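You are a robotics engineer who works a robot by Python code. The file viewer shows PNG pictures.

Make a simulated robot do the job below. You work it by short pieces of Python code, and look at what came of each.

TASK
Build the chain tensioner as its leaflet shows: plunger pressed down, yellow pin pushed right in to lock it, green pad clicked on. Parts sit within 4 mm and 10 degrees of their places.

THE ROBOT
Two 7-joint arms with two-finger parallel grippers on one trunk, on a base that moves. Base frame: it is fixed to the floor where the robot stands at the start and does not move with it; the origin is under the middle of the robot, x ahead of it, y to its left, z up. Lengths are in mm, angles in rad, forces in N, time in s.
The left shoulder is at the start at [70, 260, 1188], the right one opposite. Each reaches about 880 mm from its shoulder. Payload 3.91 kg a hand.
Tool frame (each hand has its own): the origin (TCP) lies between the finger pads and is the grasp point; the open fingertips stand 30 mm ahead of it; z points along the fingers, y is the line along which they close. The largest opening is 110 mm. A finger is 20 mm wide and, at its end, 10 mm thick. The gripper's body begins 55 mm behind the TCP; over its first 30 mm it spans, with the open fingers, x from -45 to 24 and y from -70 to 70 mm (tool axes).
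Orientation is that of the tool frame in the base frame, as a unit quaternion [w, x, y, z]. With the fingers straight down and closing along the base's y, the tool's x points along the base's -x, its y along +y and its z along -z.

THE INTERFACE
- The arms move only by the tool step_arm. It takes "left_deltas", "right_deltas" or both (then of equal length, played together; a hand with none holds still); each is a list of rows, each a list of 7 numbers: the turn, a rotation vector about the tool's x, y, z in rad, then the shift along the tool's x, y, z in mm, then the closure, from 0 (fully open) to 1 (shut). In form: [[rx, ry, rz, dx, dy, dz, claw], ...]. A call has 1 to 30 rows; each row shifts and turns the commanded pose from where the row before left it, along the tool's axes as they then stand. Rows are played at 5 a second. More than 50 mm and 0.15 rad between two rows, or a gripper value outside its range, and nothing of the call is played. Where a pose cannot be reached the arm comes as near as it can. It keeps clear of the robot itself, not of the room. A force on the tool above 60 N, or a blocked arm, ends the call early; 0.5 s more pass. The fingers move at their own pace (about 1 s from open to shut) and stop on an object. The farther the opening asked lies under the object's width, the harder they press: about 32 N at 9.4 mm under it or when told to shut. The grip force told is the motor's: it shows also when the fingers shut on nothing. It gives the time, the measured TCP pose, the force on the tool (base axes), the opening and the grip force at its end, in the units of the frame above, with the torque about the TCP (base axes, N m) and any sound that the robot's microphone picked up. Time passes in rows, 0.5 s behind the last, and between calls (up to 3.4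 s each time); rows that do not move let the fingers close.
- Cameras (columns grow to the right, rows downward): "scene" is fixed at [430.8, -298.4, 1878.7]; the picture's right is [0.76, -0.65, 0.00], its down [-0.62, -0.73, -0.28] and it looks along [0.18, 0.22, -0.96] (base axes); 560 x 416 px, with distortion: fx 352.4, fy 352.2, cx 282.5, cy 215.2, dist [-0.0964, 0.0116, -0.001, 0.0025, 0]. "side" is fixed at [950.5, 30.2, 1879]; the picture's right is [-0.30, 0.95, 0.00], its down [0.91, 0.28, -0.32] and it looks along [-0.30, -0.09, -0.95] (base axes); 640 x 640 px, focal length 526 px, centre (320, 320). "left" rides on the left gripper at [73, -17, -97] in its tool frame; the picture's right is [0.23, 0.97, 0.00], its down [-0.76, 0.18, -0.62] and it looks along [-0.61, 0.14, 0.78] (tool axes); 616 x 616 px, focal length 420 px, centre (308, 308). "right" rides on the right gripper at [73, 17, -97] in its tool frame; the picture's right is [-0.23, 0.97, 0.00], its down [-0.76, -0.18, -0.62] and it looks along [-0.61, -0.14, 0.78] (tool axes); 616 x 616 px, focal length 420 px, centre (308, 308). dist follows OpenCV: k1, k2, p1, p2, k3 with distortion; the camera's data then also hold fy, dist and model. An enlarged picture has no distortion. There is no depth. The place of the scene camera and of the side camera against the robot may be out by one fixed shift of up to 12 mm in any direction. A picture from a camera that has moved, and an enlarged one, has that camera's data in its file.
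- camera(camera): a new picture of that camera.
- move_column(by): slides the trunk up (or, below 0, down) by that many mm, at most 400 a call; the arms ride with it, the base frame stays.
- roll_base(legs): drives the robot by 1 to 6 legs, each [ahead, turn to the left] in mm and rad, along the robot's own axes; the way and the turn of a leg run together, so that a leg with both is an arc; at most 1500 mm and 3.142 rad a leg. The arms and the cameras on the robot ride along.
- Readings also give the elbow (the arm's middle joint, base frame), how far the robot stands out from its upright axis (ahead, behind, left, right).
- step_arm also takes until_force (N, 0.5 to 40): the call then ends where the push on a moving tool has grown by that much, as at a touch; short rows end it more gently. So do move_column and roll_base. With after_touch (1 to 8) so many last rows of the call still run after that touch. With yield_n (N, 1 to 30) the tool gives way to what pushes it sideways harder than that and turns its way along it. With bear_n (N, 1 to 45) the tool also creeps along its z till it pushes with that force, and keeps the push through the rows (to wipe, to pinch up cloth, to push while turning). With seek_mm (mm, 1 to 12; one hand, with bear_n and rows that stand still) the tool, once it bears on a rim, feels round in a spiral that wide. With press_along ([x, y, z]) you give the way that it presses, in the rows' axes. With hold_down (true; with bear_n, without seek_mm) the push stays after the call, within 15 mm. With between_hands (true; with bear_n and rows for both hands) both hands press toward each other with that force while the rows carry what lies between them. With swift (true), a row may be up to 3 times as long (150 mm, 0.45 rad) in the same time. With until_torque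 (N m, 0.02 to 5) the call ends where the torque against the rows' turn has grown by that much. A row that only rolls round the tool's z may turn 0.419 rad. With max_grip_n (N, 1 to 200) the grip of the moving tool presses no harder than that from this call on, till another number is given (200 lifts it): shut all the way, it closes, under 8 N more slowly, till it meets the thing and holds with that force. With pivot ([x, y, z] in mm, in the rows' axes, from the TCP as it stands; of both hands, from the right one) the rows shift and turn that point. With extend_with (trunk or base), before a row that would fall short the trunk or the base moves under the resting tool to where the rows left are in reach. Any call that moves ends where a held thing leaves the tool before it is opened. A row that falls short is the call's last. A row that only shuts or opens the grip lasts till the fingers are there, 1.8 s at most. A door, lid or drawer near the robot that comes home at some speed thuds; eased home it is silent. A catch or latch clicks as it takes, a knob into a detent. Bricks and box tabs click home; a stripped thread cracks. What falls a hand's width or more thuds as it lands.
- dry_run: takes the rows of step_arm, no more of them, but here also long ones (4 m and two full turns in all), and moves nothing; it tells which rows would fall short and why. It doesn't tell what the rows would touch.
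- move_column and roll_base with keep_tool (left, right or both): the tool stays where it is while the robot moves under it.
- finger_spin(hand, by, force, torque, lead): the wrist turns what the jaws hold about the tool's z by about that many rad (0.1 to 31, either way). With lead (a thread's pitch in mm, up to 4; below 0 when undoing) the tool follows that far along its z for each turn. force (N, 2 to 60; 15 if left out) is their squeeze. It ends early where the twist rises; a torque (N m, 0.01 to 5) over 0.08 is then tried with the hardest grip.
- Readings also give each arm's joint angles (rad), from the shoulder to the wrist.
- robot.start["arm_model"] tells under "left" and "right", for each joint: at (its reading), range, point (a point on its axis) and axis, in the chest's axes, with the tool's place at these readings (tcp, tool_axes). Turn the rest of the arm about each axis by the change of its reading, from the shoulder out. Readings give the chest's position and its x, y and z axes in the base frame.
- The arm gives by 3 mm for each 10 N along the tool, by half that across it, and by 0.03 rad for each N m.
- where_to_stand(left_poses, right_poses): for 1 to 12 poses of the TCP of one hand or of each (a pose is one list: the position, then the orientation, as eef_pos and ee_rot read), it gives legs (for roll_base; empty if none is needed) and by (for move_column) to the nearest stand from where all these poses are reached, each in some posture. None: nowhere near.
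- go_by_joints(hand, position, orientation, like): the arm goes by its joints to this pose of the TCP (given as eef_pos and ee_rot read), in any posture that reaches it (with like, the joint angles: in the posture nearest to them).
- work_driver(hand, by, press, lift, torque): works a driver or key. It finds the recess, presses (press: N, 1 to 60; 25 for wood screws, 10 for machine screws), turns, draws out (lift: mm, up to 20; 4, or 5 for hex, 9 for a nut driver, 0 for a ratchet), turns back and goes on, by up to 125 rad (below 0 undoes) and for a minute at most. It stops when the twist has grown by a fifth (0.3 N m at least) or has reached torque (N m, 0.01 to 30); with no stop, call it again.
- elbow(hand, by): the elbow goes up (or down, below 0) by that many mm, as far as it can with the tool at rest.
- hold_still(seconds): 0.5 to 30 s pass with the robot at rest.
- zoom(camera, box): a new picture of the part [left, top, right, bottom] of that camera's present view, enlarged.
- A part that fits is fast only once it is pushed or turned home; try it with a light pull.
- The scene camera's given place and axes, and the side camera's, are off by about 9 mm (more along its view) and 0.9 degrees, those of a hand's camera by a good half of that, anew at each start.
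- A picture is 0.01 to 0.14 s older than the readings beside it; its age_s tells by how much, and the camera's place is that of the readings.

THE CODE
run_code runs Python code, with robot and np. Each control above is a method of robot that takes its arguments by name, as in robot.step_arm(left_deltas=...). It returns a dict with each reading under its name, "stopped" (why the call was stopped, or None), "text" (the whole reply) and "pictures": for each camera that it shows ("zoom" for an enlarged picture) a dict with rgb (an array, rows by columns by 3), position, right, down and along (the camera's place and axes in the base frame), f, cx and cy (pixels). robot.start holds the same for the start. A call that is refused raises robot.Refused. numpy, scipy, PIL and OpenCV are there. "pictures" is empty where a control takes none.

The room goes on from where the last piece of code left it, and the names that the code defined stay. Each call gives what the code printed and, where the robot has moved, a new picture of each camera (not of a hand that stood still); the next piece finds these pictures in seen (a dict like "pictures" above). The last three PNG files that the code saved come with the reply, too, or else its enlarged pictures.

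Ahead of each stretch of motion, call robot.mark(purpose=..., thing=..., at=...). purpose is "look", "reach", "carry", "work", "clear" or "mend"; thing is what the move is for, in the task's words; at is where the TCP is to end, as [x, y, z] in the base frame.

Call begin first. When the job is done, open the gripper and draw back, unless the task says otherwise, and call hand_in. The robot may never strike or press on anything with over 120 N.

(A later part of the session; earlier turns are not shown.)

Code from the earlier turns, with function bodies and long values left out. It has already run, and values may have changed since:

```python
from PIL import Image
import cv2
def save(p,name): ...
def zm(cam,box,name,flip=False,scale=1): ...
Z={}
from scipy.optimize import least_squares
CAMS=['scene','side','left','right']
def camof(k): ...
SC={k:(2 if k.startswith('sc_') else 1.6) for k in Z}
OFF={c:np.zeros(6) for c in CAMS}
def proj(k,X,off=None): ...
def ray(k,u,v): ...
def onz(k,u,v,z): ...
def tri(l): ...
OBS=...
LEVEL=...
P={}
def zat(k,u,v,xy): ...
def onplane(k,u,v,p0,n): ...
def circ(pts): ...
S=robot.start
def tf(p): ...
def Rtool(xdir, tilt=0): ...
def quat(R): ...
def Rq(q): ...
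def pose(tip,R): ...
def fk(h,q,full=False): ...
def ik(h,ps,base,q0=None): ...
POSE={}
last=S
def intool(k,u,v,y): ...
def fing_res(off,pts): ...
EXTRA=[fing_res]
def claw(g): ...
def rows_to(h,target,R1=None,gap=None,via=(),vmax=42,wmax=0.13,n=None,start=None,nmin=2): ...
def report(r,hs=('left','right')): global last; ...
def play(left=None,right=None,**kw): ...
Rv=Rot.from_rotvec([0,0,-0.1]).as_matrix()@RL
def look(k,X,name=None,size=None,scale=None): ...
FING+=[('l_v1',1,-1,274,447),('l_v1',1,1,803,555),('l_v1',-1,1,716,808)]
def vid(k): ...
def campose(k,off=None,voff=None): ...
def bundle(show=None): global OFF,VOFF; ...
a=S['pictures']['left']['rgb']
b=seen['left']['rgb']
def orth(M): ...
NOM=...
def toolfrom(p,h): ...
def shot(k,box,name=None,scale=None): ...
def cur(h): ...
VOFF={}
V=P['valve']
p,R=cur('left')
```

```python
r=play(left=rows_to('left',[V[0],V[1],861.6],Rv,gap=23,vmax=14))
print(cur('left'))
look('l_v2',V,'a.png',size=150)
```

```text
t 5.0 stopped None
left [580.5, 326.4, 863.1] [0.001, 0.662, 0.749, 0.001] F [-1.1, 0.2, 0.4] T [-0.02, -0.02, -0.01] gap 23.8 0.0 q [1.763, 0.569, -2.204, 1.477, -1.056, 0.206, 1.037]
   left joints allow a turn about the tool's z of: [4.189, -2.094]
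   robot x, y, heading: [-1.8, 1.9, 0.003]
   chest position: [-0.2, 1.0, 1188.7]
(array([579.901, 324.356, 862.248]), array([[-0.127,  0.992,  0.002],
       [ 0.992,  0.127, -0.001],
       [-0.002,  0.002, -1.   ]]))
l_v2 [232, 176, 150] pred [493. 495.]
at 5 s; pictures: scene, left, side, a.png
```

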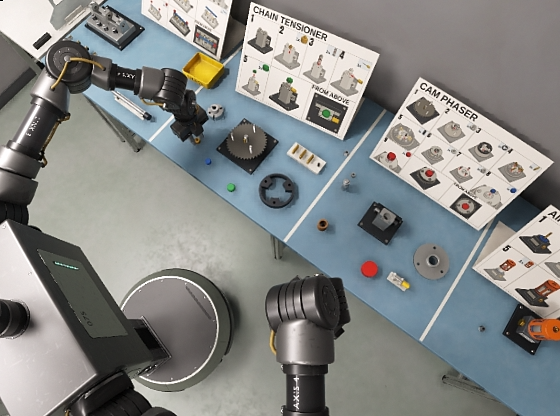

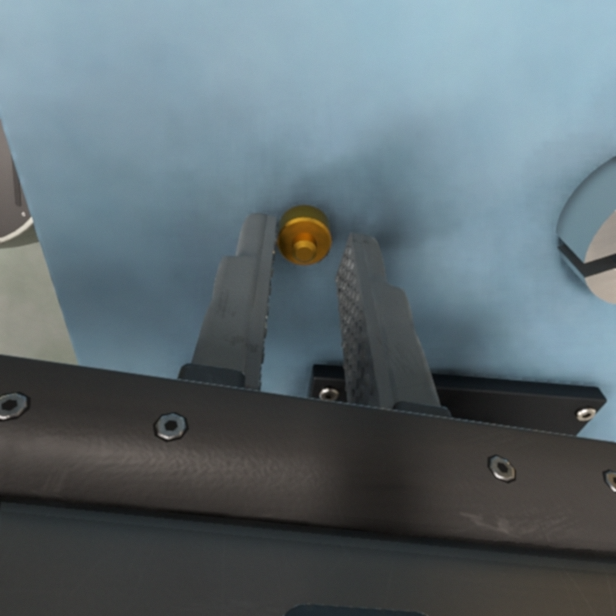

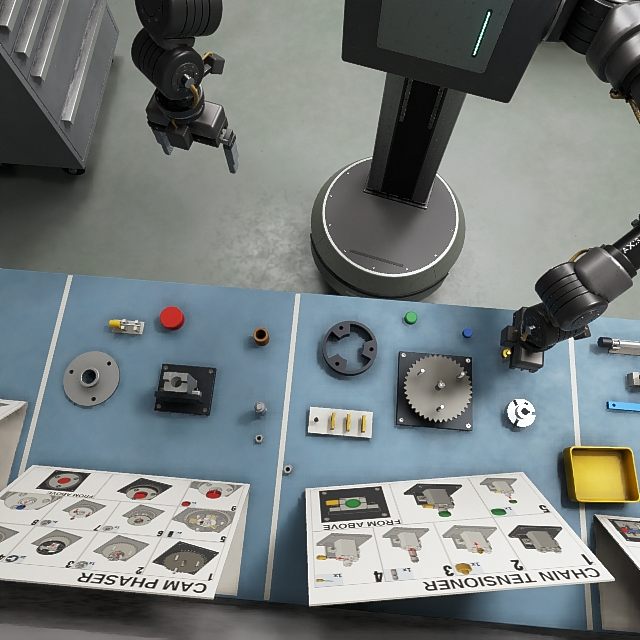

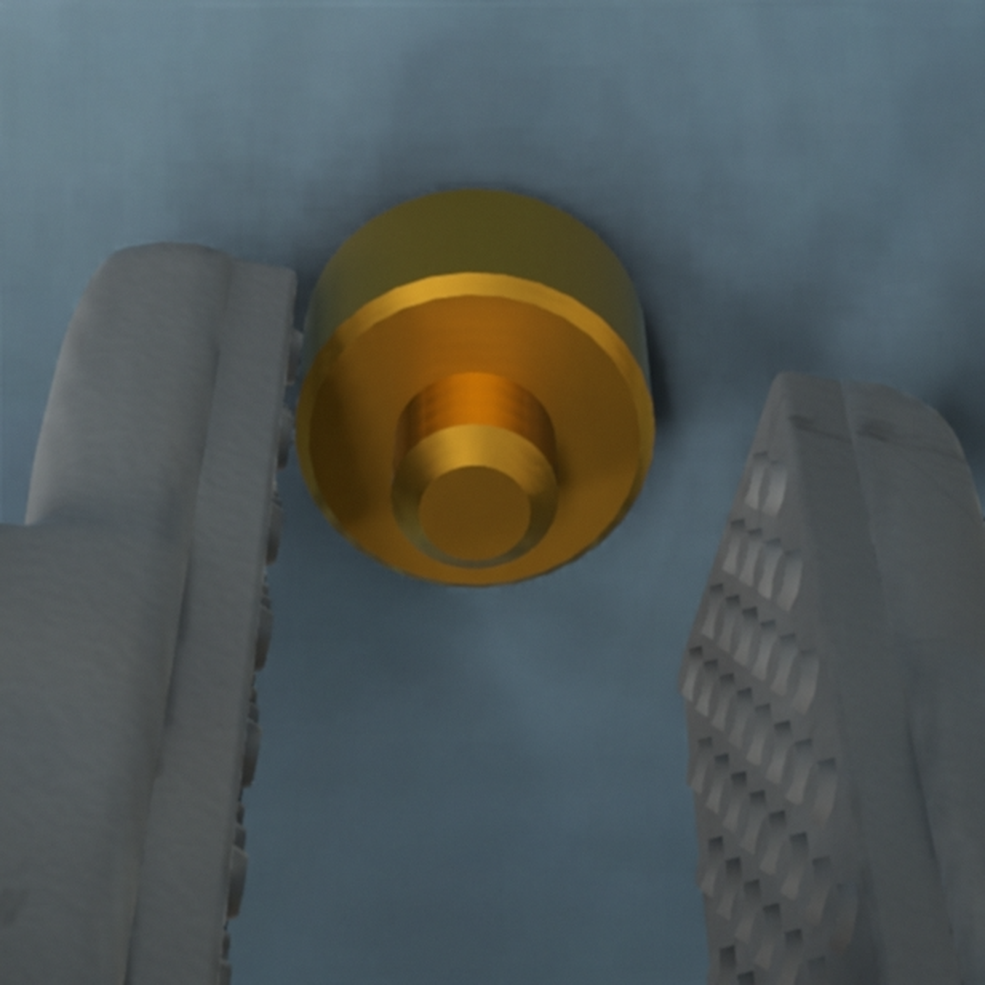

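```python
def avgpose(a,b):
    return (a[0]+b[0])/2, orth(a[1]+b[1])
def rd(r,h): return np.array(r[h+'_eef_pos'],float),Rq(r[h+'_ee_rot'])
for k in list(POSE):
    h=camof(k)
    reading=(np.array([578.7,325.3,902.1]),Rq([0.0,0.66,0.751,-0.001])) if k.startswith('l_v1') else rd(last,h) if k=='l_v2' else rd(S,h)
    POSE[k]=avgpose(toolfrom(Z[k],h),reading)+(POSE[k][2],)
def campose(k,off=None,voff=None):
    p=Z[k]; h=camof(k); o=(OFF if off is None else off)[h]
    if k in POSE:
        t,Rt,_=POSE[k]; R=Rt@NOM[h][1]; C=t+Rt@NOM[h][0]
    else:
        if '_R' not in p: p['_R']=orth(np.array([p['right'],p['down'],p['along']]).T)
        R=p['_R']; C=np.array(p['position'])
    C=C+R@o[3:]; R=R@cv2.Rodrigues(o[:3].copy())[0]
    if voff is not None and vid(k) in voff:
        w=voff[vid(k)]; Q=cv2.Rodrigues(w[:3].copy())[0]; t=POSE[k][0]; C=t+Q@(C-t)+w[3:]; R=Q@R
    return C,R
def shot(k,box,name=None,scale=None):
    cam=camof(k); scale=scale or (2 if cam=='scene' else 1.6)
    z=robot.zoom(camera=cam,box=[int(round(b)) for b in box]); p=z['pictures']['zoom']; Z[k]=p
    im=Image.fromarray(p['rgb'].astype(np.uint8)); w=int(im.width*scale); SC[k]=w/im.width
    if cam in('left','right'): POSE[k]=avgpose(toolfrom(p,cam),rd(last,cam))+(last[cam+'_finger_gap'],)
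    if name: im.resize((w,int(im.height*scale)),Image.LANCZOS).save(name)
    return p
def cur(h): return avgpose(toolfrom(robot.camera(camera=h)['pictures'][h],h),rd(last,h))
def truepose(k):
    t,R,_=POSE[k]; w=VOFF.get(vid(k),np.zeros(6)); return t+w[3:],cv2.Rodrigues(w[:3].copy())[0]@R
OBS['valve'].append(('l_v2',475,514)); FING+=[('l_v2',1,-1,298,269),('l_v2',1,1,778,370),('l_v2',-1,1,677,678)]
VOFF={}; bundle(['valve','pad','pNL','sNR','plunger'])
p,R=truepose('l_v2'); print('valve in tool',(P['valve']-p)@R)
```

```text
cost 73.2 dof 107
scene [ 0.097  0.104 -0.308] [-5.234  2.214 -5.794] sd [0.22  0.148 0.096] [2.867 4.314 1.481]
side [-0.733  0.296 -0.426] [ 2.392 -0.788 -0.031] sd [0.244 0.119 0.089] [2.262 4.442 1.378]
left [-0.614  0.097  0.231] [-0.388 -1.446 -1.619] sd [0.138 0.134 0.105] [0.388 0.372 0.378]
right [ 0.316 -0.117 -0.011] [ 1.043 -1.549  2.734] sd [0.159 0.172 0.112] [0.523 0.445 0.374]
left [578.9 325.3 902.4] [-0.402  0.037  0.045] [ 0.01  -0.318  0.115]
left [580.2 325.4 862.7] [ 0.128  0.027 -0.008] [-0.053  0.215 -0.137]
left [ 597.5  158.2 1207.4] [ 0.849 -1.168  0.308] [0.152 0.096 0.015]
right [ 489.9 -324.5 1120.7] [-0.449  0.725  0.333] [-0.093  0.002 -0.003]
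sNR [ 820.2 -329.6  831.5] [1.2 1.1 0.7] [ 0.3 -0.2  0.   0.1 -0.1 -0.4]
plunger [ 841.5 -114.9  880.9] [0.9 0.9 0.8] [ 0.8  0.4  0.8 -0.1 -0.1  0.1]
valve [578.5 326.5 838.2] [0.3 0.5 0.8] [ 0.4  0.7  0.5  0.1  0.2  0.2 -0.1  0.3  0.  -0.2]
pad [562.7 117.7 833.8] [0.4 0.6 1. ] [-1.   0.7  0.1  0.  -0.2  0.5]
pNL [617.9 252.  831.5] [0.4 0.6 0.7] [ 0.7 -1.   0.3 -0.1 -0.2 -0.5  0.  -0.1]
fingers [-0.8 -0.3 -0.7  0.3  0.8  0.3  0.3  0.8  0.  -0.7  0.3  0.3 -0.1  0.1 -0.1  0.4  1.7  0.3 -0.6 -0.  -0.6 -0.7  1.8  0.6 -1.2 -0.4 -0.8 -1.4]
valve in tool [ 1.094 -1.599 24.287]
at 5 s; pictures: none, as the robot has not moved
```

```python
r=play(left=[[0,0,0,0.9,-1.5,1.1,claw(17)],[0,0,0,0,0,0,claw(11)],[0,0,0,0,0,0,1]])
look('l_v3',V,'a.png',size=150)
```

```text
t 6.2 stopped None
left [578.2, 326.9, 862.8] [0.001, 0.662, 0.749, 0.001] F [0.0, 0.7, 0.4] T [-0.01, -0.02, 0.0] gap 7.2 31.8 q [1.761, 0.572, -2.204, 1.482, -1.054, 0.202, 1.035]
   left joints allow a turn about the tool's z of: [4.189, -2.094]
   robot x, y, heading: [-1.8, 1.9, 0.003]
   chest position: [-0.4, 1.0, 1188.7]
l_v3 [231, 184, 150] pred [505. 491.]
at 6 s; pictures: scene, left, side, a.png
```

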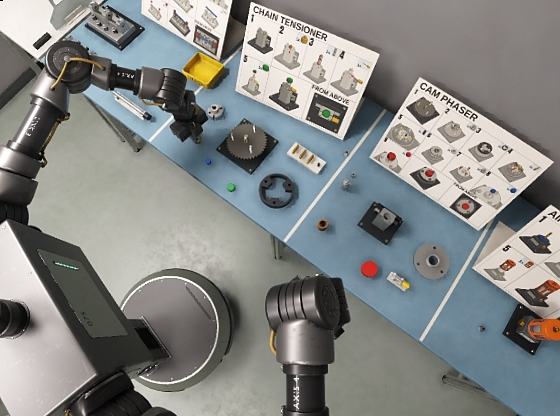

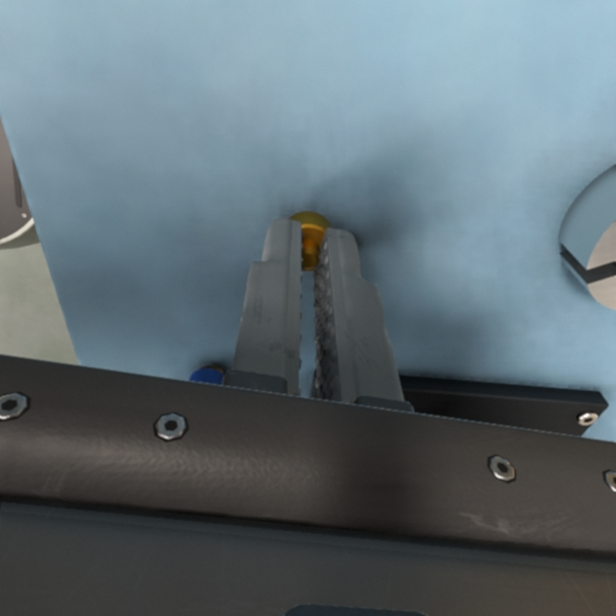

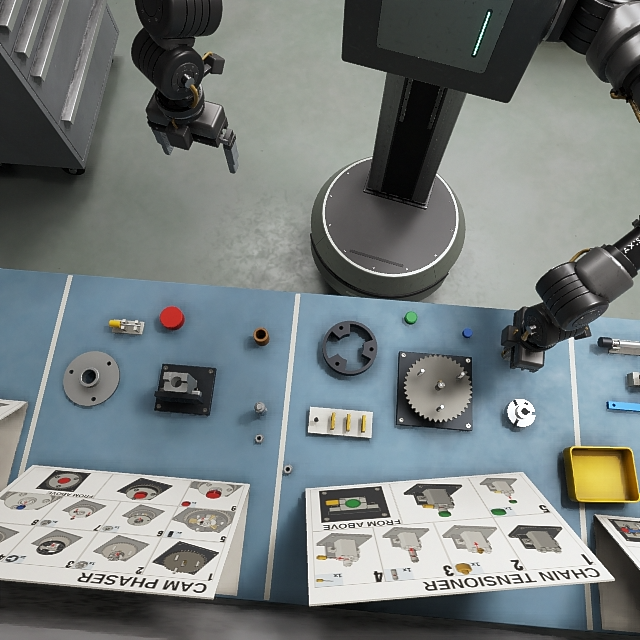

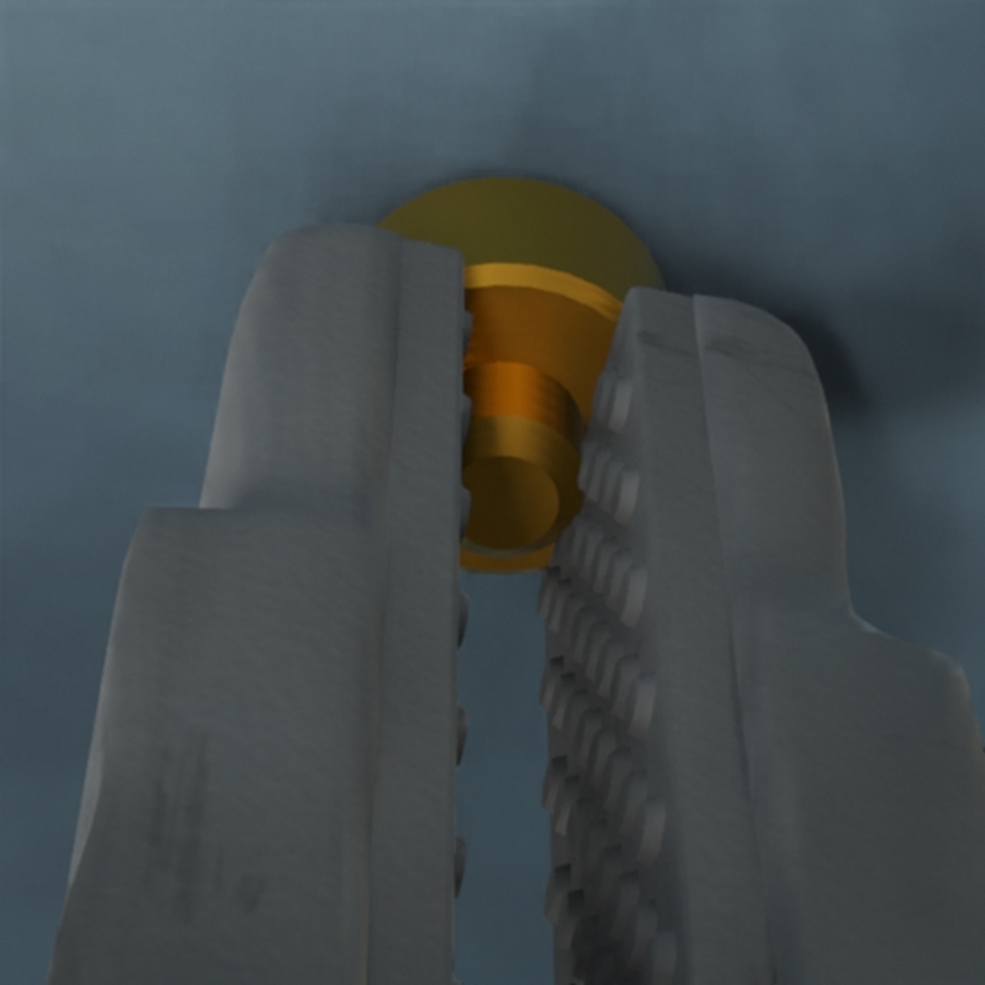

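```python
robot.mark(purpose='carry',thing='brass valve to the tensioner body',at=[848,-275,930])
p,R=cur('left')
rows=rows_to('left',[545,45,1030],Rv,via=[p+[0,0,150],[560,200,1030]])
d=robot.dry_run(left_deltas=rows)['text']; print(len(rows),d)
assert 'every row' in d
r=play(left=rows)
shot('l_v4',[231,184,381,334],'a.png')
assert r['stopped'] is None and r['left_finger_gap']>5
hd=np.arctan2(-332,302)
r=robot.roll_base(legs=[[0,float(hd-0.003)],[float(np.hypot(302,332)),0],[0,float(0.1-hd)]]); report(r)
```

```text
12 every row is in reach
t 9.1 stopped None
left [542.3, 45.2, 1030.6] [0.001, 0.662, 0.749, 0.001] F [1.3, -0.4, -0.1] T [0.0, -0.03, 0.02] gap 7.2 31.8 q [2.019, 0.049, -1.955, 1.494, -1.246, 0.473, 1.56]
   left joints allow a turn about the tool's z of: [4.887, -1.396]
   robot x, y, heading: [-1.8, 1.9, 0.003]
   chest position: [1.3, -0.1, 1186.8]
t 16.6 stopped None
left [830.4, -247.1, 1031.2] [0.0, 0.63, 0.776, 0.0] F [0.8, -0.6, -0.6] T [-0.01, -0.02, 0.0] gap 7.2 31.7 q [2.019, 0.051, -1.953, 1.492, -1.248, 0.473, 1.559]
right [808.5, -620.1, 1120.4] [0.001, -0.042, 0.999, 0.001] F [-0.1, -0.9, -0.2] T [-0.02, -0.01, -0.01] gap 110.0 0.2 q [2.311, 0.705, -2.042, 1.855, -1.464, 0.532, 2.616]
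   robot x, y, heading: [295.5, -335.1, 0.083]
   chest position: [293.8, -337.5, 1186.6]
at 17 s; pictures: scene, right, left, side, a.png
```

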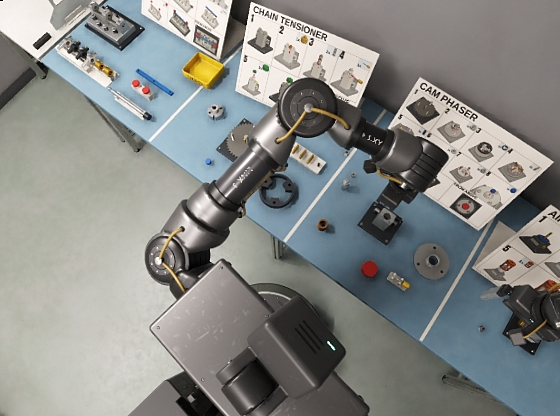

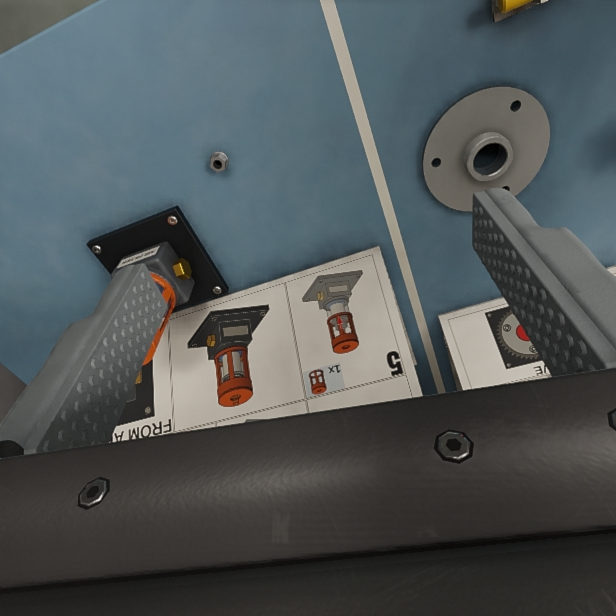

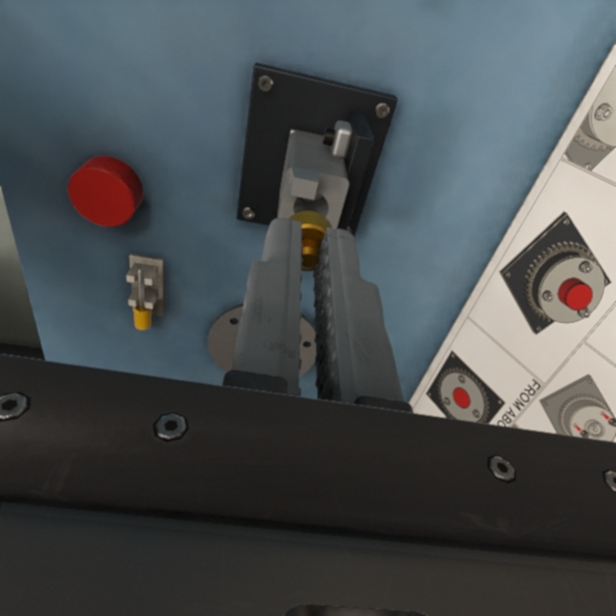

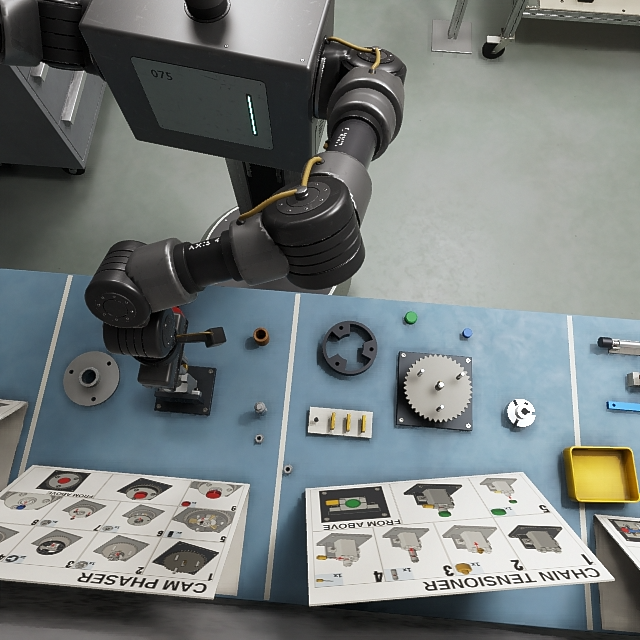

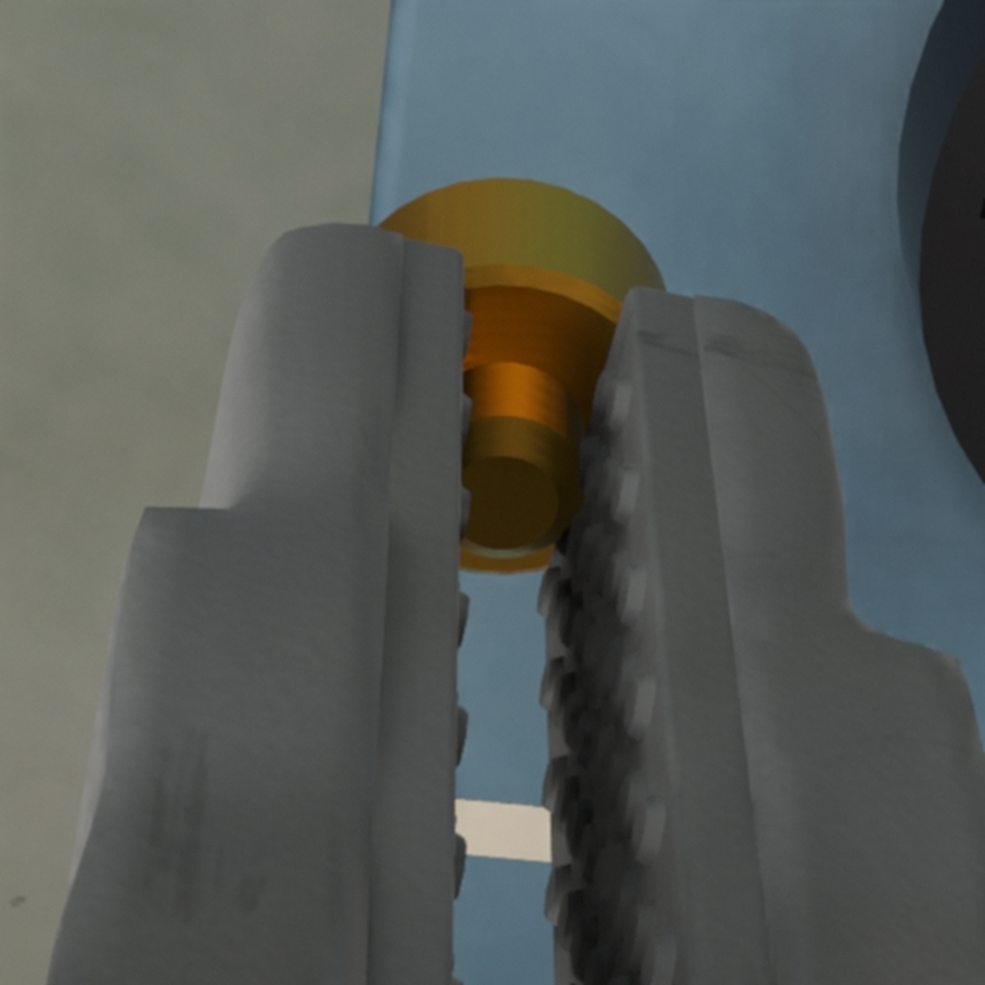

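```python
shot('l_b1',[230,55,405,230],'a.png'); shot('l_b1z',[262,135,366,239],'b.png'); shot('l_b1p',[95,240,199,344],'c.png')
for n in ['sNL','sFL','sNR']: print(n,proj('l_b1',P[n]))
for n in ['L_fo','L_fi','L_ni','L_no']: print(n,proj('l_b1z',P[n]))
for n in ['pintip','post1','post2','post3','post4']: print(n,proj('l_b1p',P[n]))
```

```text
sNL [207.253 153.048]
sFL [869.227 306.407]
sNR [108.884 888.819]
L_fo [550.374 443.554]
L_fi [512.039 603.629]
L_ni [289.597 563.331]
L_no [319.737 399.887]
pintip [433.651 270.647]
post1 [340.511 364.72 ]
post2 [512.083 390.28 ]
post3 [356.486 592.214]
post4 [520.885 615.88 ]
at 17 s; pictures: a.png, b.png, c.png
```

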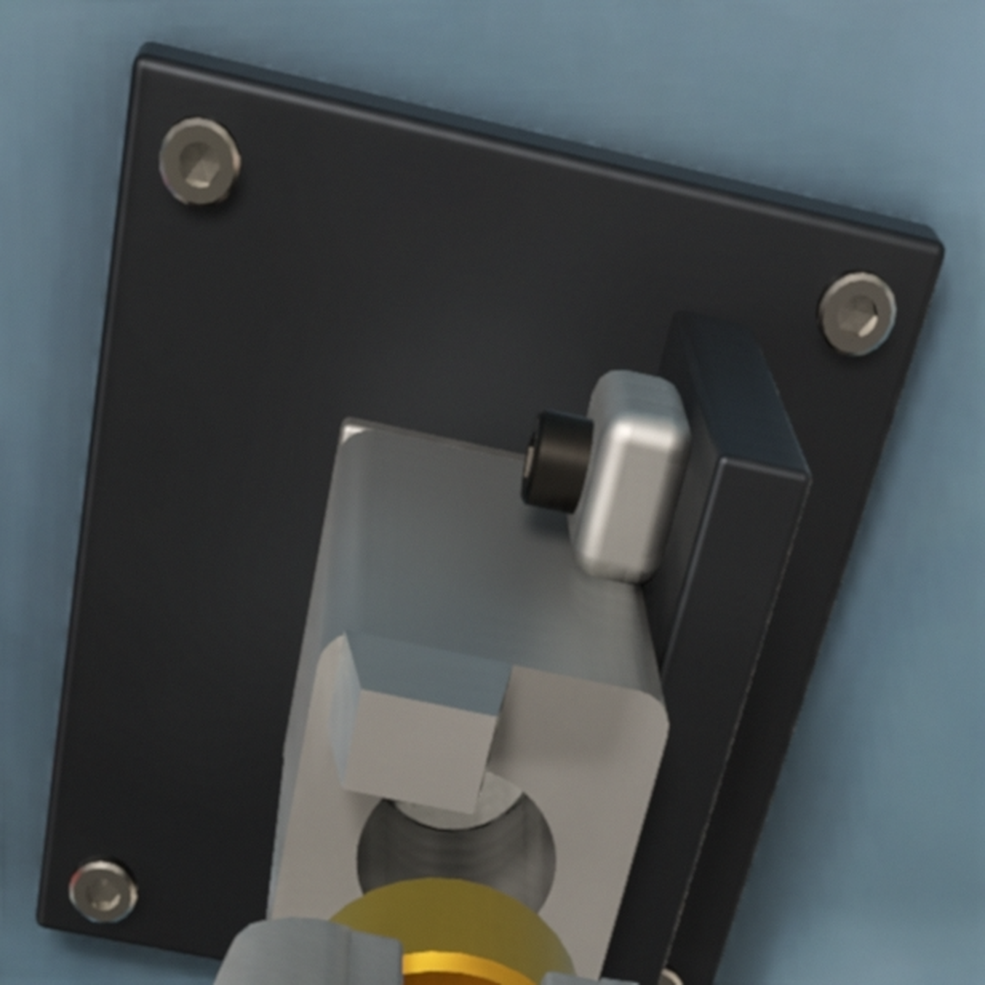

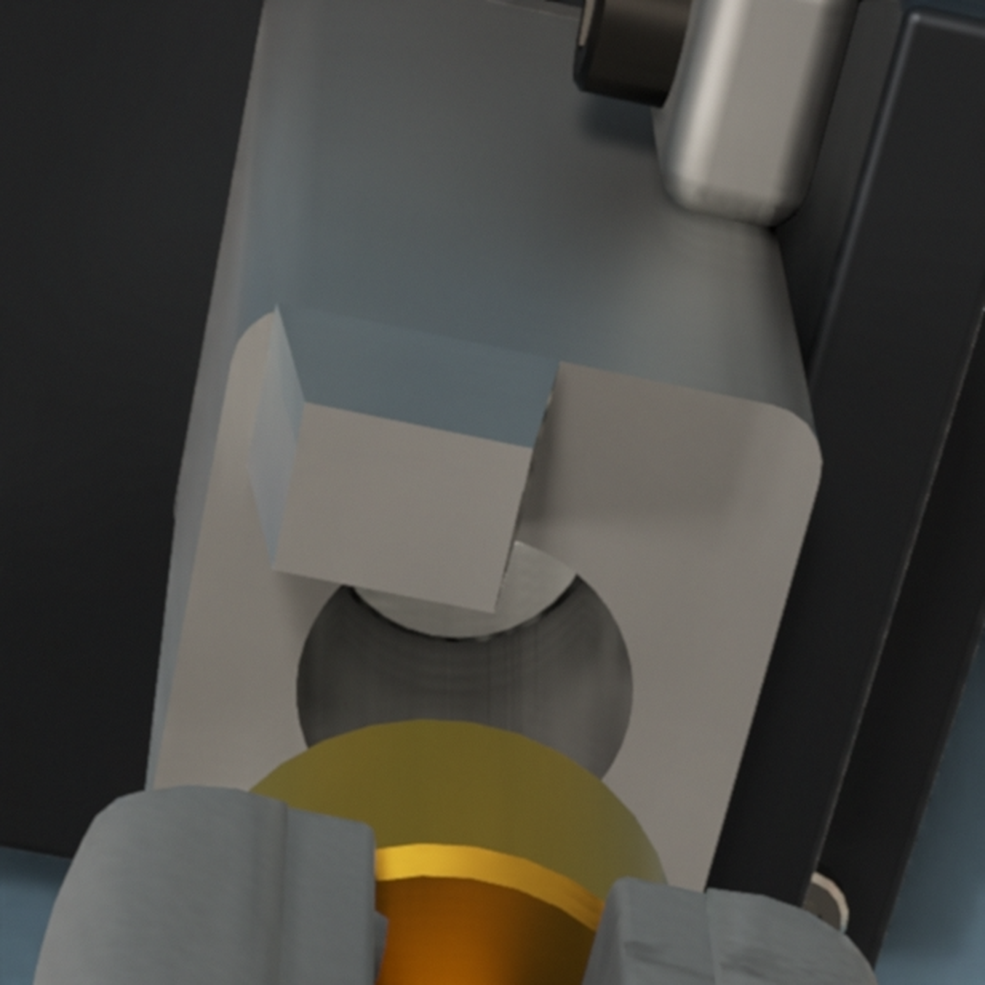

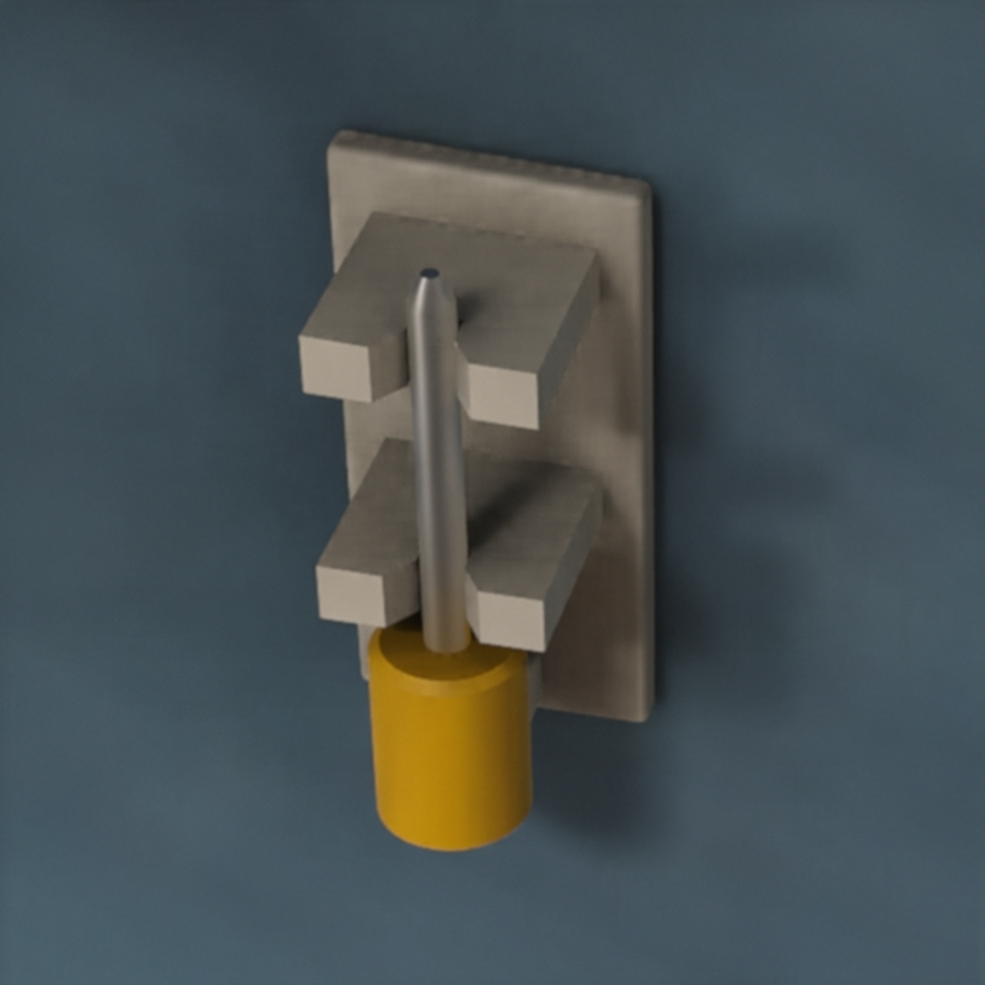

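```python
for n,o in {'sNL':('l_b1',200,163),'sFL':('l_b1',858,315),'sNR':('l_b1',102,892),'L_fo':('l_b1z',532,448),'L_fi':('l_b1z',494,612),'L_ni':('l_b1z',274,569),'L_no':('l_b1z',305,402),
  'pintip':('l_b1p',430,273),'post1':('l_b1p',336,368),'post2':('l_b1p',504,396),'post3':('l_b1p',351,596),'post4':('l_b1p',512,621)}.items(): OBS[n].append(o)
OBS['Lfoot']=[('l_b1z',560,363),('si_body',560,467)]
OBS['Lfoot2']=[('l_b1z',278,305),('sc_body',535,337)]
bundle()
cen=np.mean([P[n] for n in LEVEL[1]],0); print('lug centre',cen)
zt=P['Lfoot'][2]
for z in (zt-1,zt,zt+1):
    print(z,circ([onz('si_body',u,v,z) for u,v in [(452,400),(397,452),(447,507),(503,455),(412,493),(487,492),(415,412)]])[:2],
      circ([onz('sc_body',u,v,z) for u,v in [(645,289),(692,335),(652,379),(612,305),(680,304),(680,367)]])[:2],
      circ([onz('l_b1z',u,v,z) for u,v in [(342,586),(296,685),(309,747),(633,690),(602,778),(578,575),(517,541)]]))
p,R,_=POSE['l_v4']
for dz in (23,24,25):
    top=(onplane('l_v4',504,503,p+R[:,2]*dz,R[:,2])-p)@R
    bot=[(onplane('l_v4',u,v,p+R[:,2]*(dz+18),R[:,2])-p)@R for u,v in [(380,226),(440,189),(505,178),(580,194),(635,236),(664,288)]]
    print(dz,top,circ(bot))
look('r_c1',P['cover'],'a.png',size=150)
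```

```text
cost 92.6 dof 133
scene [ 0.067  0.111 -0.225] [-5.557  2.395 -5.424] sd [0.2   0.13  0.065] [2.505 3.892 0.969]
side [-0.707  0.345 -0.355] [ 1.239 -0.71   0.719] sd [0.18  0.098 0.054] [1.829 3.252 0.89 ]
left [-0.464  0.019  0.253] [-0.189 -1.049 -1.59 ] sd [0.107 0.107 0.08 ] [0.316 0.298 0.367]
right [ 0.427 -0.194  0.033] [ 1.23  -1.294  2.786] sd [0.136 0.141 0.104] [0.447 0.398 0.369]
left [578.9 325.3 902.4] [-0.409  0.199 -0.144] [-0.046 -0.382  0.103]
left [580.2 325.4 862.7] [ 0.168  0.105 -0.008] [-0.182  0.276 -0.199]
left [ 597.5  158.2 1207.4] [ 1.201 -2.127  0.048] [ 0.316  0.078 -0.169]
left [ 831.  -247.  1030.9] [1.027 0.587 0.068] [0.097 0.054 0.306]
right [ 489.9 -324.5 1120.7] [-0.199  1.038 -0.399] [-0.169 -0.029 -0.049]
sNR [ 819.2 -330.2  830.9] [0.6 0.6 0.5] [ 0.2 -0.1  0.1 -0.3  0.1 -0.5  0.3  0.4]
sNL [ 798.8 -240.5  830.9] [0.5 0.5 0.5] [ 1.6  0.2 -0.2 -0.3  0.  -0.3  0.1 -0.8]
sFL [ 874.9 -223.1  830.9] [0.6 0.5 0.6] [ 1.1  0.8  0.7 -0.3 -0.1  0.5  0.1 -0.5]
sFR [ 895.5 -313.4  830.9] [0.7 0.6 0.5] [-1.6 -1.1 -1.7 -0.3]
L_fo [ 841.1 -255.3  913.4] [0.5 0.5 0.8] [-1.5 -0.7 -1.3 -0.   0.   0.1]
L_fi [ 843.4 -264.9  913.4] [0.5 0.5 0.8] [ 0.5 -0.1 -0.7 -0.2  0.  -0.6]
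L_ni [ 830.8 -267.9  913.4] [0.5 0.5 0.8] [ 1.4  0.9  1.2  0.5 -0.1 -0.2]
L_no [ 828.5 -258.2  913.4] [0.5 0.5 0.8] [-0.2 -0.3  0.6  0.4 -0.3  0.4]
R_fi [ 848.6 -288.3  913.4] [0.5 0.6 0.8] [-0.4 -0.3 -0.4 -0.1]
R_fo [ 851.  -297.8  913.4] [0.5 0.6 0.8] [-0.3 -0.3 -0.3 -0.1]
R_no [ 838.3 -301.   913.4] [0.5 0.6 0.8] [ 0.9 -0.   0.7 -0.3]
R_ni [ 836.  -291.5  913.4] [0.5 0.6 0.8] [0.2 0.3 0.3 0.1]
plunger [ 840.9 -115.6  880.6] [0.5 0.5 0.7] [ 1.1  0.1  0.8 -0.3  0.  -0.1]
valve [578.5 326.2 837.7] [0.3 0.4 0.6] [ 0.3  0.6  0.7  0.1  0.   0.2 -0.1  0.4 -0.1 -0.3]
blue [560.4 237.5 835. ] [0.3 0.4 0.9] [-0.9  0.4 -0.7 -0.1  0.2  0.4]
pad [562.4 117.4 833.3] [0.3 0.4 0.8] [-0.9  0.8  0.1 -0.1 -0.2  0.5]
pNL [617.8 251.7 830.9] [0.3 0.4 0.5] [ 0.7 -1.   0.4 -0.1 -0.3 -0.5 -0.1 -0.1]
pNR [647.3 122.9 830.9] [0.3 0.4 0.5] [ 0.3 -0.8 -0.4  0.4  0.1 -0.6]
pintip [ 754.6 -410.4  838.8] [0.6 0.6 0.6] [-0.6 -0.4 -1.2  0.5  0.7 -0.8 -0.3  0.6]
nut2 [931.8 -31.1 828.8] [0.5 0.5 0.9] [-0.2 -0.1  0.2  0.1]
cover [ 845.7 -445.5  824.4] [0.7 0.7 0.7] [0.4 0.8 0.3 0.1 0.4 0.1]
post1 [ 749.6 -421.   842.5] [0.6 0.6 0.6] [-0.3 -0.4 -1.  -0.2  0.8  0.1 -0.4  0.4]
post2 [ 763.7 -417.5  842.7] [0.6 0.6 0.6] [ 0.5  0.1  1.3  0.2 -1.2  0.3  0.3 -0.5]
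post3 [ 755.4 -446.2  842.6] [0.6 0.6 0.6] [-0.   0.  -0.5 -0.1  0.5  0.1 -0.3  0.1]
post4 [ 769.5 -442.8  842.7] [0.6 0.6 0.6] [-0.   0.1  1.4  0.4 -1.4  0.4  0.4 -0.5]
Lfoot [ 843.  -254.7  900.1] [0.5 0.6 1.2] [-0.1  0.1  0.2  0.1]
Lfoot2 [ 827.1 -259.7  896.8] [0.5 0.5 1. ] [ 0.5  0.9 -2.4  0.4]
fingers [-0.7 -0.3 -0.6  0.4  0.8  0.2  0.5  0.9  0.1 -0.4  0.4  0.6 -0.2 -0.1 -0.   0.3  1.6  0.2 -0.6 -0.1 -0.6 -0.7  1.8  0.5 -1.2 -0.5 -0.8 -1.4]
lug centre [ 839.711 -278.123  913.405]
899.107381901309 (array([ 846.768, -276.446]), np.float64(21.166091014276052)) (array([ 847.327, -276.467]), np.float64(21.278464242115135)) (array([ 846.963, -276.574]), np.float64(20.89884101650102), array([-0.06,  0.07, -0.03,  0.02, -0.02, -0.03,  0.04]))
900.107381901309 (array([ 846.873, -276.132]), np.float64(21.144480509819783)) (array([ 846.897, -276.489]), np.float64(21.256842305714663)) (array([ 846.751, -276.142]), np.float64(20.8077908877892), array([-0.06,  0.07, -0.03,  0.02, -0.02, -0.03,  0.04]))
901.107381901309 (array([ 846.977, -275.818]), np.float64(21.122870005408267)) (array([ 846.467, -276.511]), np.float64(21.235220369167322)) (array([ 846.54, -275.71]), np.float64(20.716740759158462), array([-0.06,  0.07, -0.03,  0.02, -0.02, -0.03,  0.04]))
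23 [-0.366 -0.07  23.   ] (array([-0.363, -0.081]), np.float64(18.868447039275992), array([ 0.01, -0.01, -0.01,  0.03, -0.02,  0.  ]))
24 [-0.988  0.075 24.   ] (array([-0.904,  0.044]), np.float64(19.00429793924298), array([ 0.01, -0.01, -0.01,  0.03, -0.02,  0.  ]))
25 [-1.609  0.219 25.   ] (array([-1.445,  0.17 ]), np.float64(19.140148839209996), array([ 0.01, -0.01, -0.01,  0.03, -0.02,  0.  ]))
r_c1 [438, 30, 150] pred [502. 493.]
at 17 s; pictures: a.png
```

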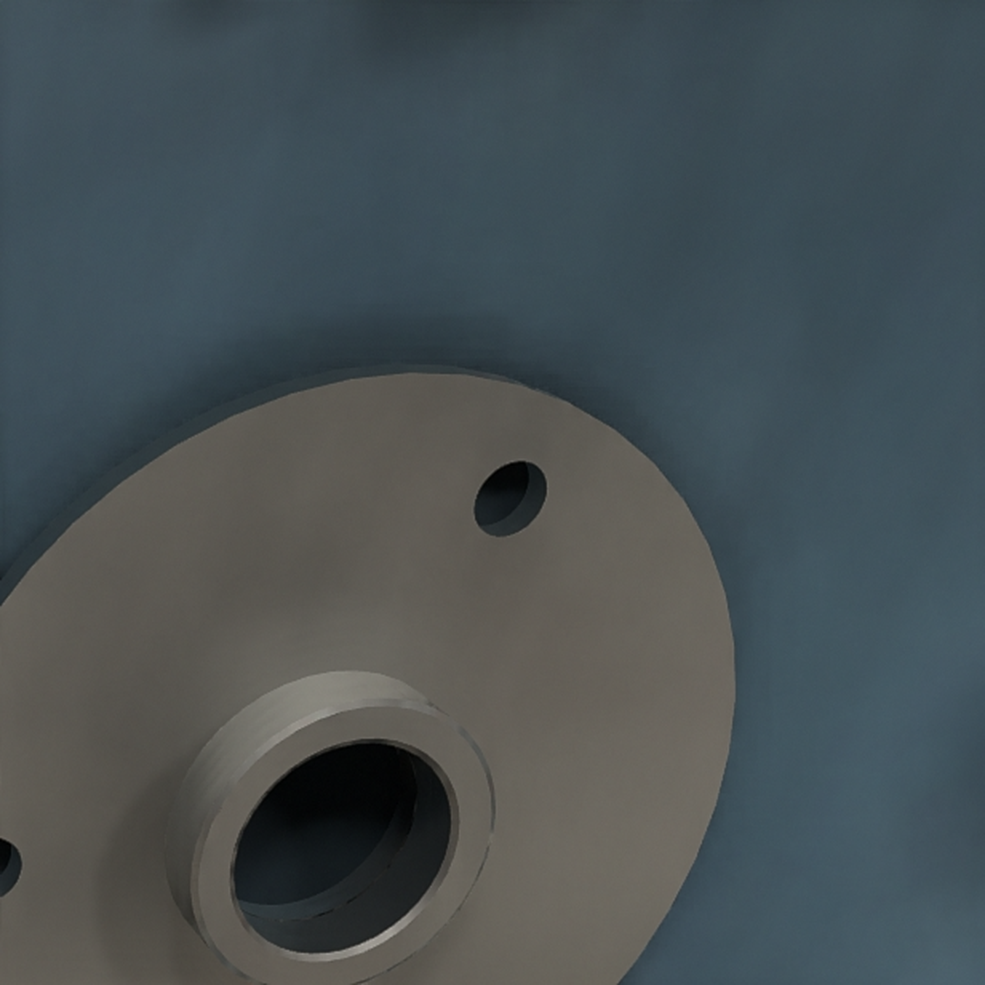

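```python
del OBS['Lfoot2']; OBS['cover'].append(('r_c1',511,499))
B=np.array([846.9,-276.5,899.4])
ey=(P['sNL']-P['sNR']); ey[2]=0; ey/=np.linalg.norm(ey); ex=np.array([ey[1],-ey[0],0]); print(np.degrees(np.arctan2(ex[1],ex[0])))
for z in (865,870,875,880): print('seat',z,np.linalg.norm((onz('l_b1z',460,638,z)-B)[:2]))
RL=Rtool(ey)
tgt=B+[0,0,60]+0.6*ey
r=play(left=rows_to('left',tgt,RL,via=[tgt+[0,0,50]],vmax=20))
look('l_b2',(P['L_fo']+P['L_ni'])/2+ex*6,'a.png',size=150)
for n in ['L_fo','L_fi','L_ni','L_no']: print(n,proj('l_b2',P[n]))
print(tgt,cur('left'))
```

```text
12.817209302758751
seat 865 12.235304505389026
seat 870 9.909708366150257
seat 875 7.58438721695277
seat 880 5.2597057905528715
t 18.3 stopped None
left [846.2, -276.5, 957.6] [0.003, 0.623, 0.782, -0.001] F [0.2, 0.8, -1.0] T [0.0, -0.01, -0.03] gap 7.2 31.9 q [1.883, -0.045, -2.023, 1.377, -1.164, 0.393, 1.573]
   left joints allow a turn about the tool's z of: [4.887, -1.571]
   robot x, y, heading: [295.5, -335.1, 0.083]
   chest position: [294.1, -337.0, 1187.2]
l_b2 [241, 113, 150] pred [498. 491.]
L_fo [528.529 404.163]
L_fi [484.419 576.737]
L_ni [251.651 528.454]
L_no [284.716 350.731]
[ 846.767 -275.915  959.4  ] (array([ 846.213, -276.464,  956.939]), array([[-0.224,  0.975,  0.003],
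       [ 0.975,  0.224, -0.005],
       [-0.006,  0.002, -1.   ]]))
at 18 s; pictures: scene, left, side, a.png
```

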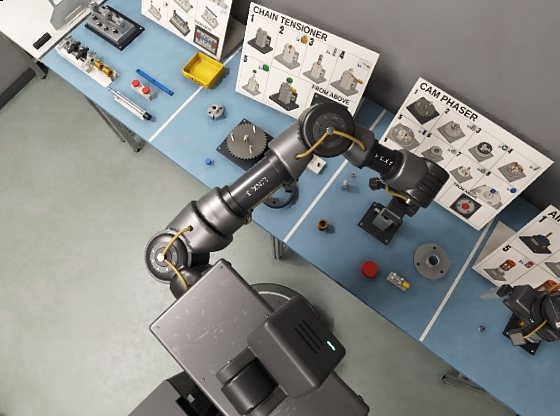

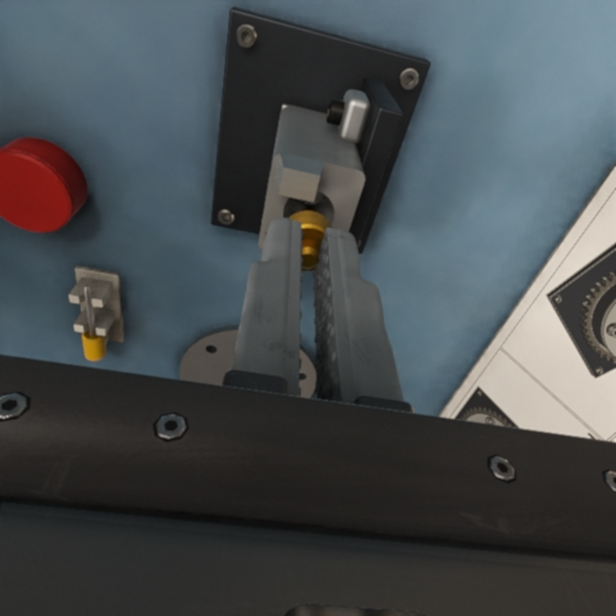

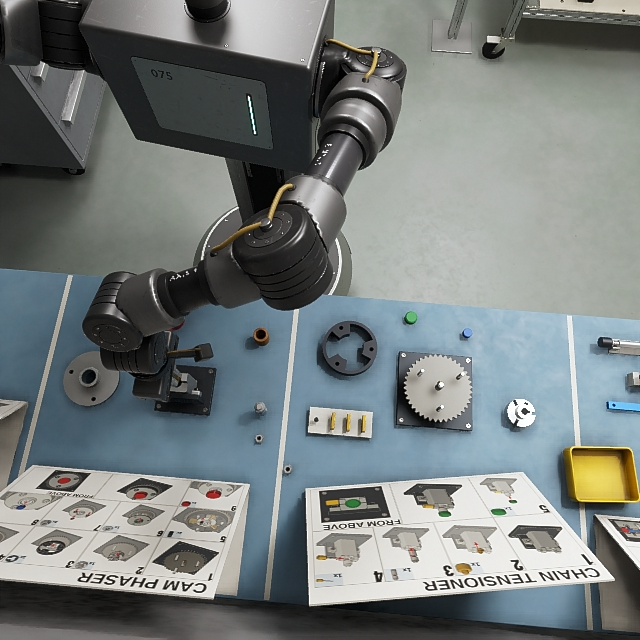

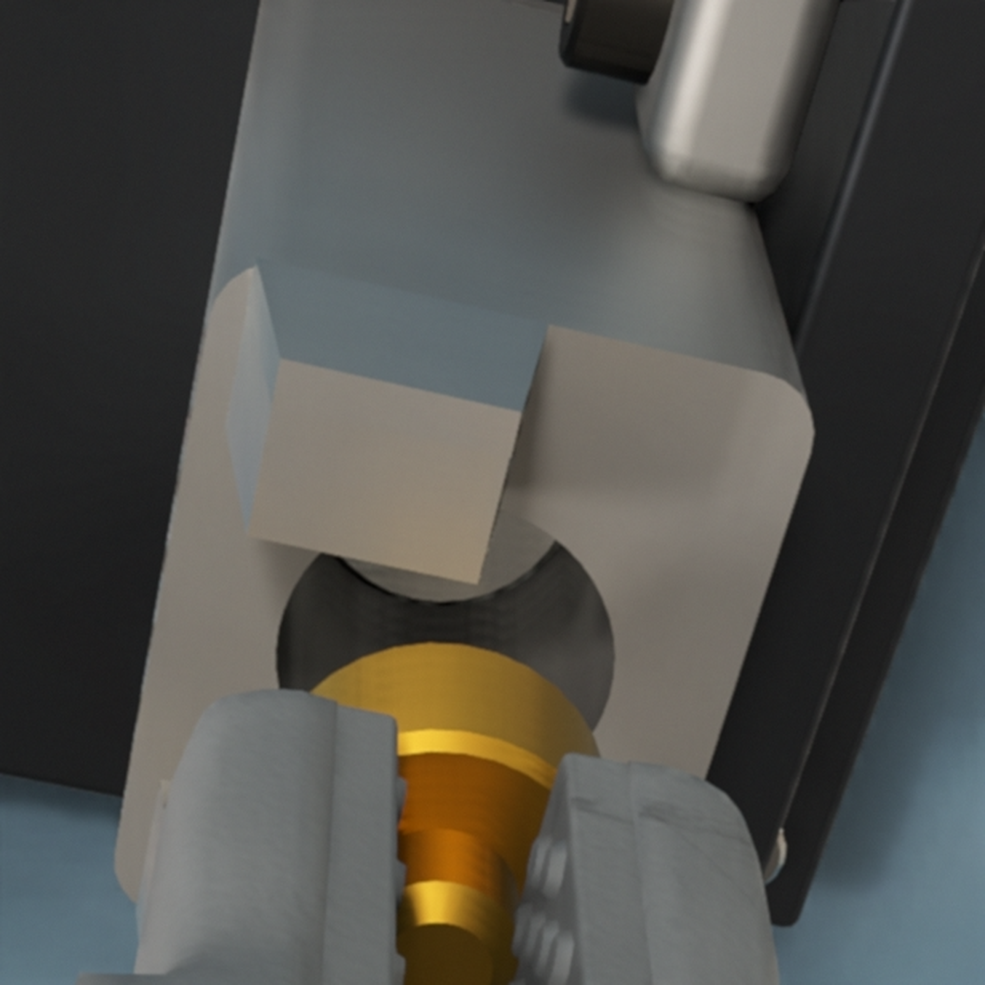

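```python
for n,o in {'L_fo':(521,411),'L_fi':(478,584),'L_ni':(248,537),'L_no':(281,358),'Lfoot':(548,326)}.items(): OBS[n].append(('l_b2',)+o)
shot('l_b2w',[205,15,430,240],'a.png')
bundle(['L_fo','Lfoot','plunger','cover'])
p,R=truepose('l_b2')
def onz2(k,u,v,z):
    C,Rc=campose(k,OFF,VOFF); q=Z[k]; d=Rc@np.array([(u/SC[k]-q['cx'])/q['f'],(v/SC[k]-q['cy'])/q['f'],1]); return C+d*(z-C[2])/d[2]
for z in (P['L_fo'][2]-14,P['L_fo'][2]-15):
    c=circ([onz2('l_b2',u,v,z) for u,v in [(322,553),(277,655),(615,657),(595,732),(556,541),(500,510)]]); print(c,(np.r_[c[0],z]-p)@R)
print('foot',zat('l_b2',548,326,onz('l_b2',521,411,P['L_fo'][2])),zat('l_b2',256,263,onz('l_b2',281,358,P['L_fo'][2])))
for n in ['sNL','sFL','sNR']: print(n,proj('l_b2w',P[n]))
```

```text
cost 88.7 dof 144
scene [ 0.099  0.06  -0.229] [-4.368  3.164 -5.547] sd [0.197 0.126 0.056] [2.451 3.844 0.871]
side [-0.651  0.356 -0.347] [0.862 0.293 0.455] sd [0.172 0.092 0.044] [1.757 3.138 0.806]
left [-0.474  0.013  0.253] [-0.168 -1.066 -1.678] sd [0.105 0.102 0.079] [0.305 0.294 0.36 ]
right [ 0.448 -0.276 -0.038] [ 1.473 -1.259  2.819] sd [0.119 0.128 0.092] [0.41  0.36  0.359]
left [578.9 325.3 902.4] [-0.468  0.191 -0.209] [-0.045 -0.403  0.117]
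left [580.2 325.4 862.7] [ 0.162  0.107 -0.008] [-0.184  0.264 -0.192]
left [ 597.5  158.2 1207.4] [ 1.044 -2.034  0.002] [ 0.319  0.038 -0.153]
left [ 831.  -247.  1030.9] [0.586 0.572 0.28 ] [ 0.076 -0.058  0.311]
left [ 846.2 -276.5  956.9] [ 0.524 -0.206 -0.119] [0.087 0.288 0.003]
right [ 489.9 -324.5 1120.7] [ 0.386  0.253 -0.321] [-0.136 -0.009 -0.014]
right [ 808.9 -619.1 1120.1] [-1.233  0.843  0.342] [-0.104 -0.12  -0.079]
L_fo [ 841.1 -255.5  913.2] [0.3 0.4 0.7] [-2.  -0.5 -1.1 -0.2 -0.2  0.1  0.4  0.2]
plunger [ 841.  -115.9  880.6] [0.4 0.4 0.7] [ 1.1  0.   0.6 -0.3  0.1 -0.1]
cover [ 845.6 -445.6  824.7] [0.5 0.5 0.6] [ 0.6  0.7  0.3 -0.   0.6  0.2 -0.2 -0.1]
Lfoot [ 843.1 -255.1  899.6] [0.4 0.5 1.1] [-0.5  0.3  0.2  0.2  0.4 -0.2]
fingers [-0.6 -0.2 -0.5  0.4  0.7  0.2  0.4  0.8  0.1 -0.6  0.4  0.4 -0.1  0.1  0.1  0.5  1.6  0.3 -0.7 -0.1 -0.6 -0.7  1.8  0.6 -1.3 -0.5 -0.8 -1.4]
(array([ 847.053, -276.634]), np.float64(20.806258173623764), array([-0.  , -0.01, -0.02,  0.03, -0.05,  0.06])) [-0.294  0.5   57.75 ]
(array([ 847.278, -277.085]), np.float64(20.940286851227928), array([-0.  , -0.01, -0.02,  0.03, -0.05,  0.06])) [-0.778  0.616 58.753]
foot [ 842.532 -254.852  901.57 ] [ 826.608 -259.245  900.044]
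sNL [183.093  85.563]
sFL [898.798 276.328]
sNR [ 89.885 883.665]
at 18 s; pictures: a.png
```

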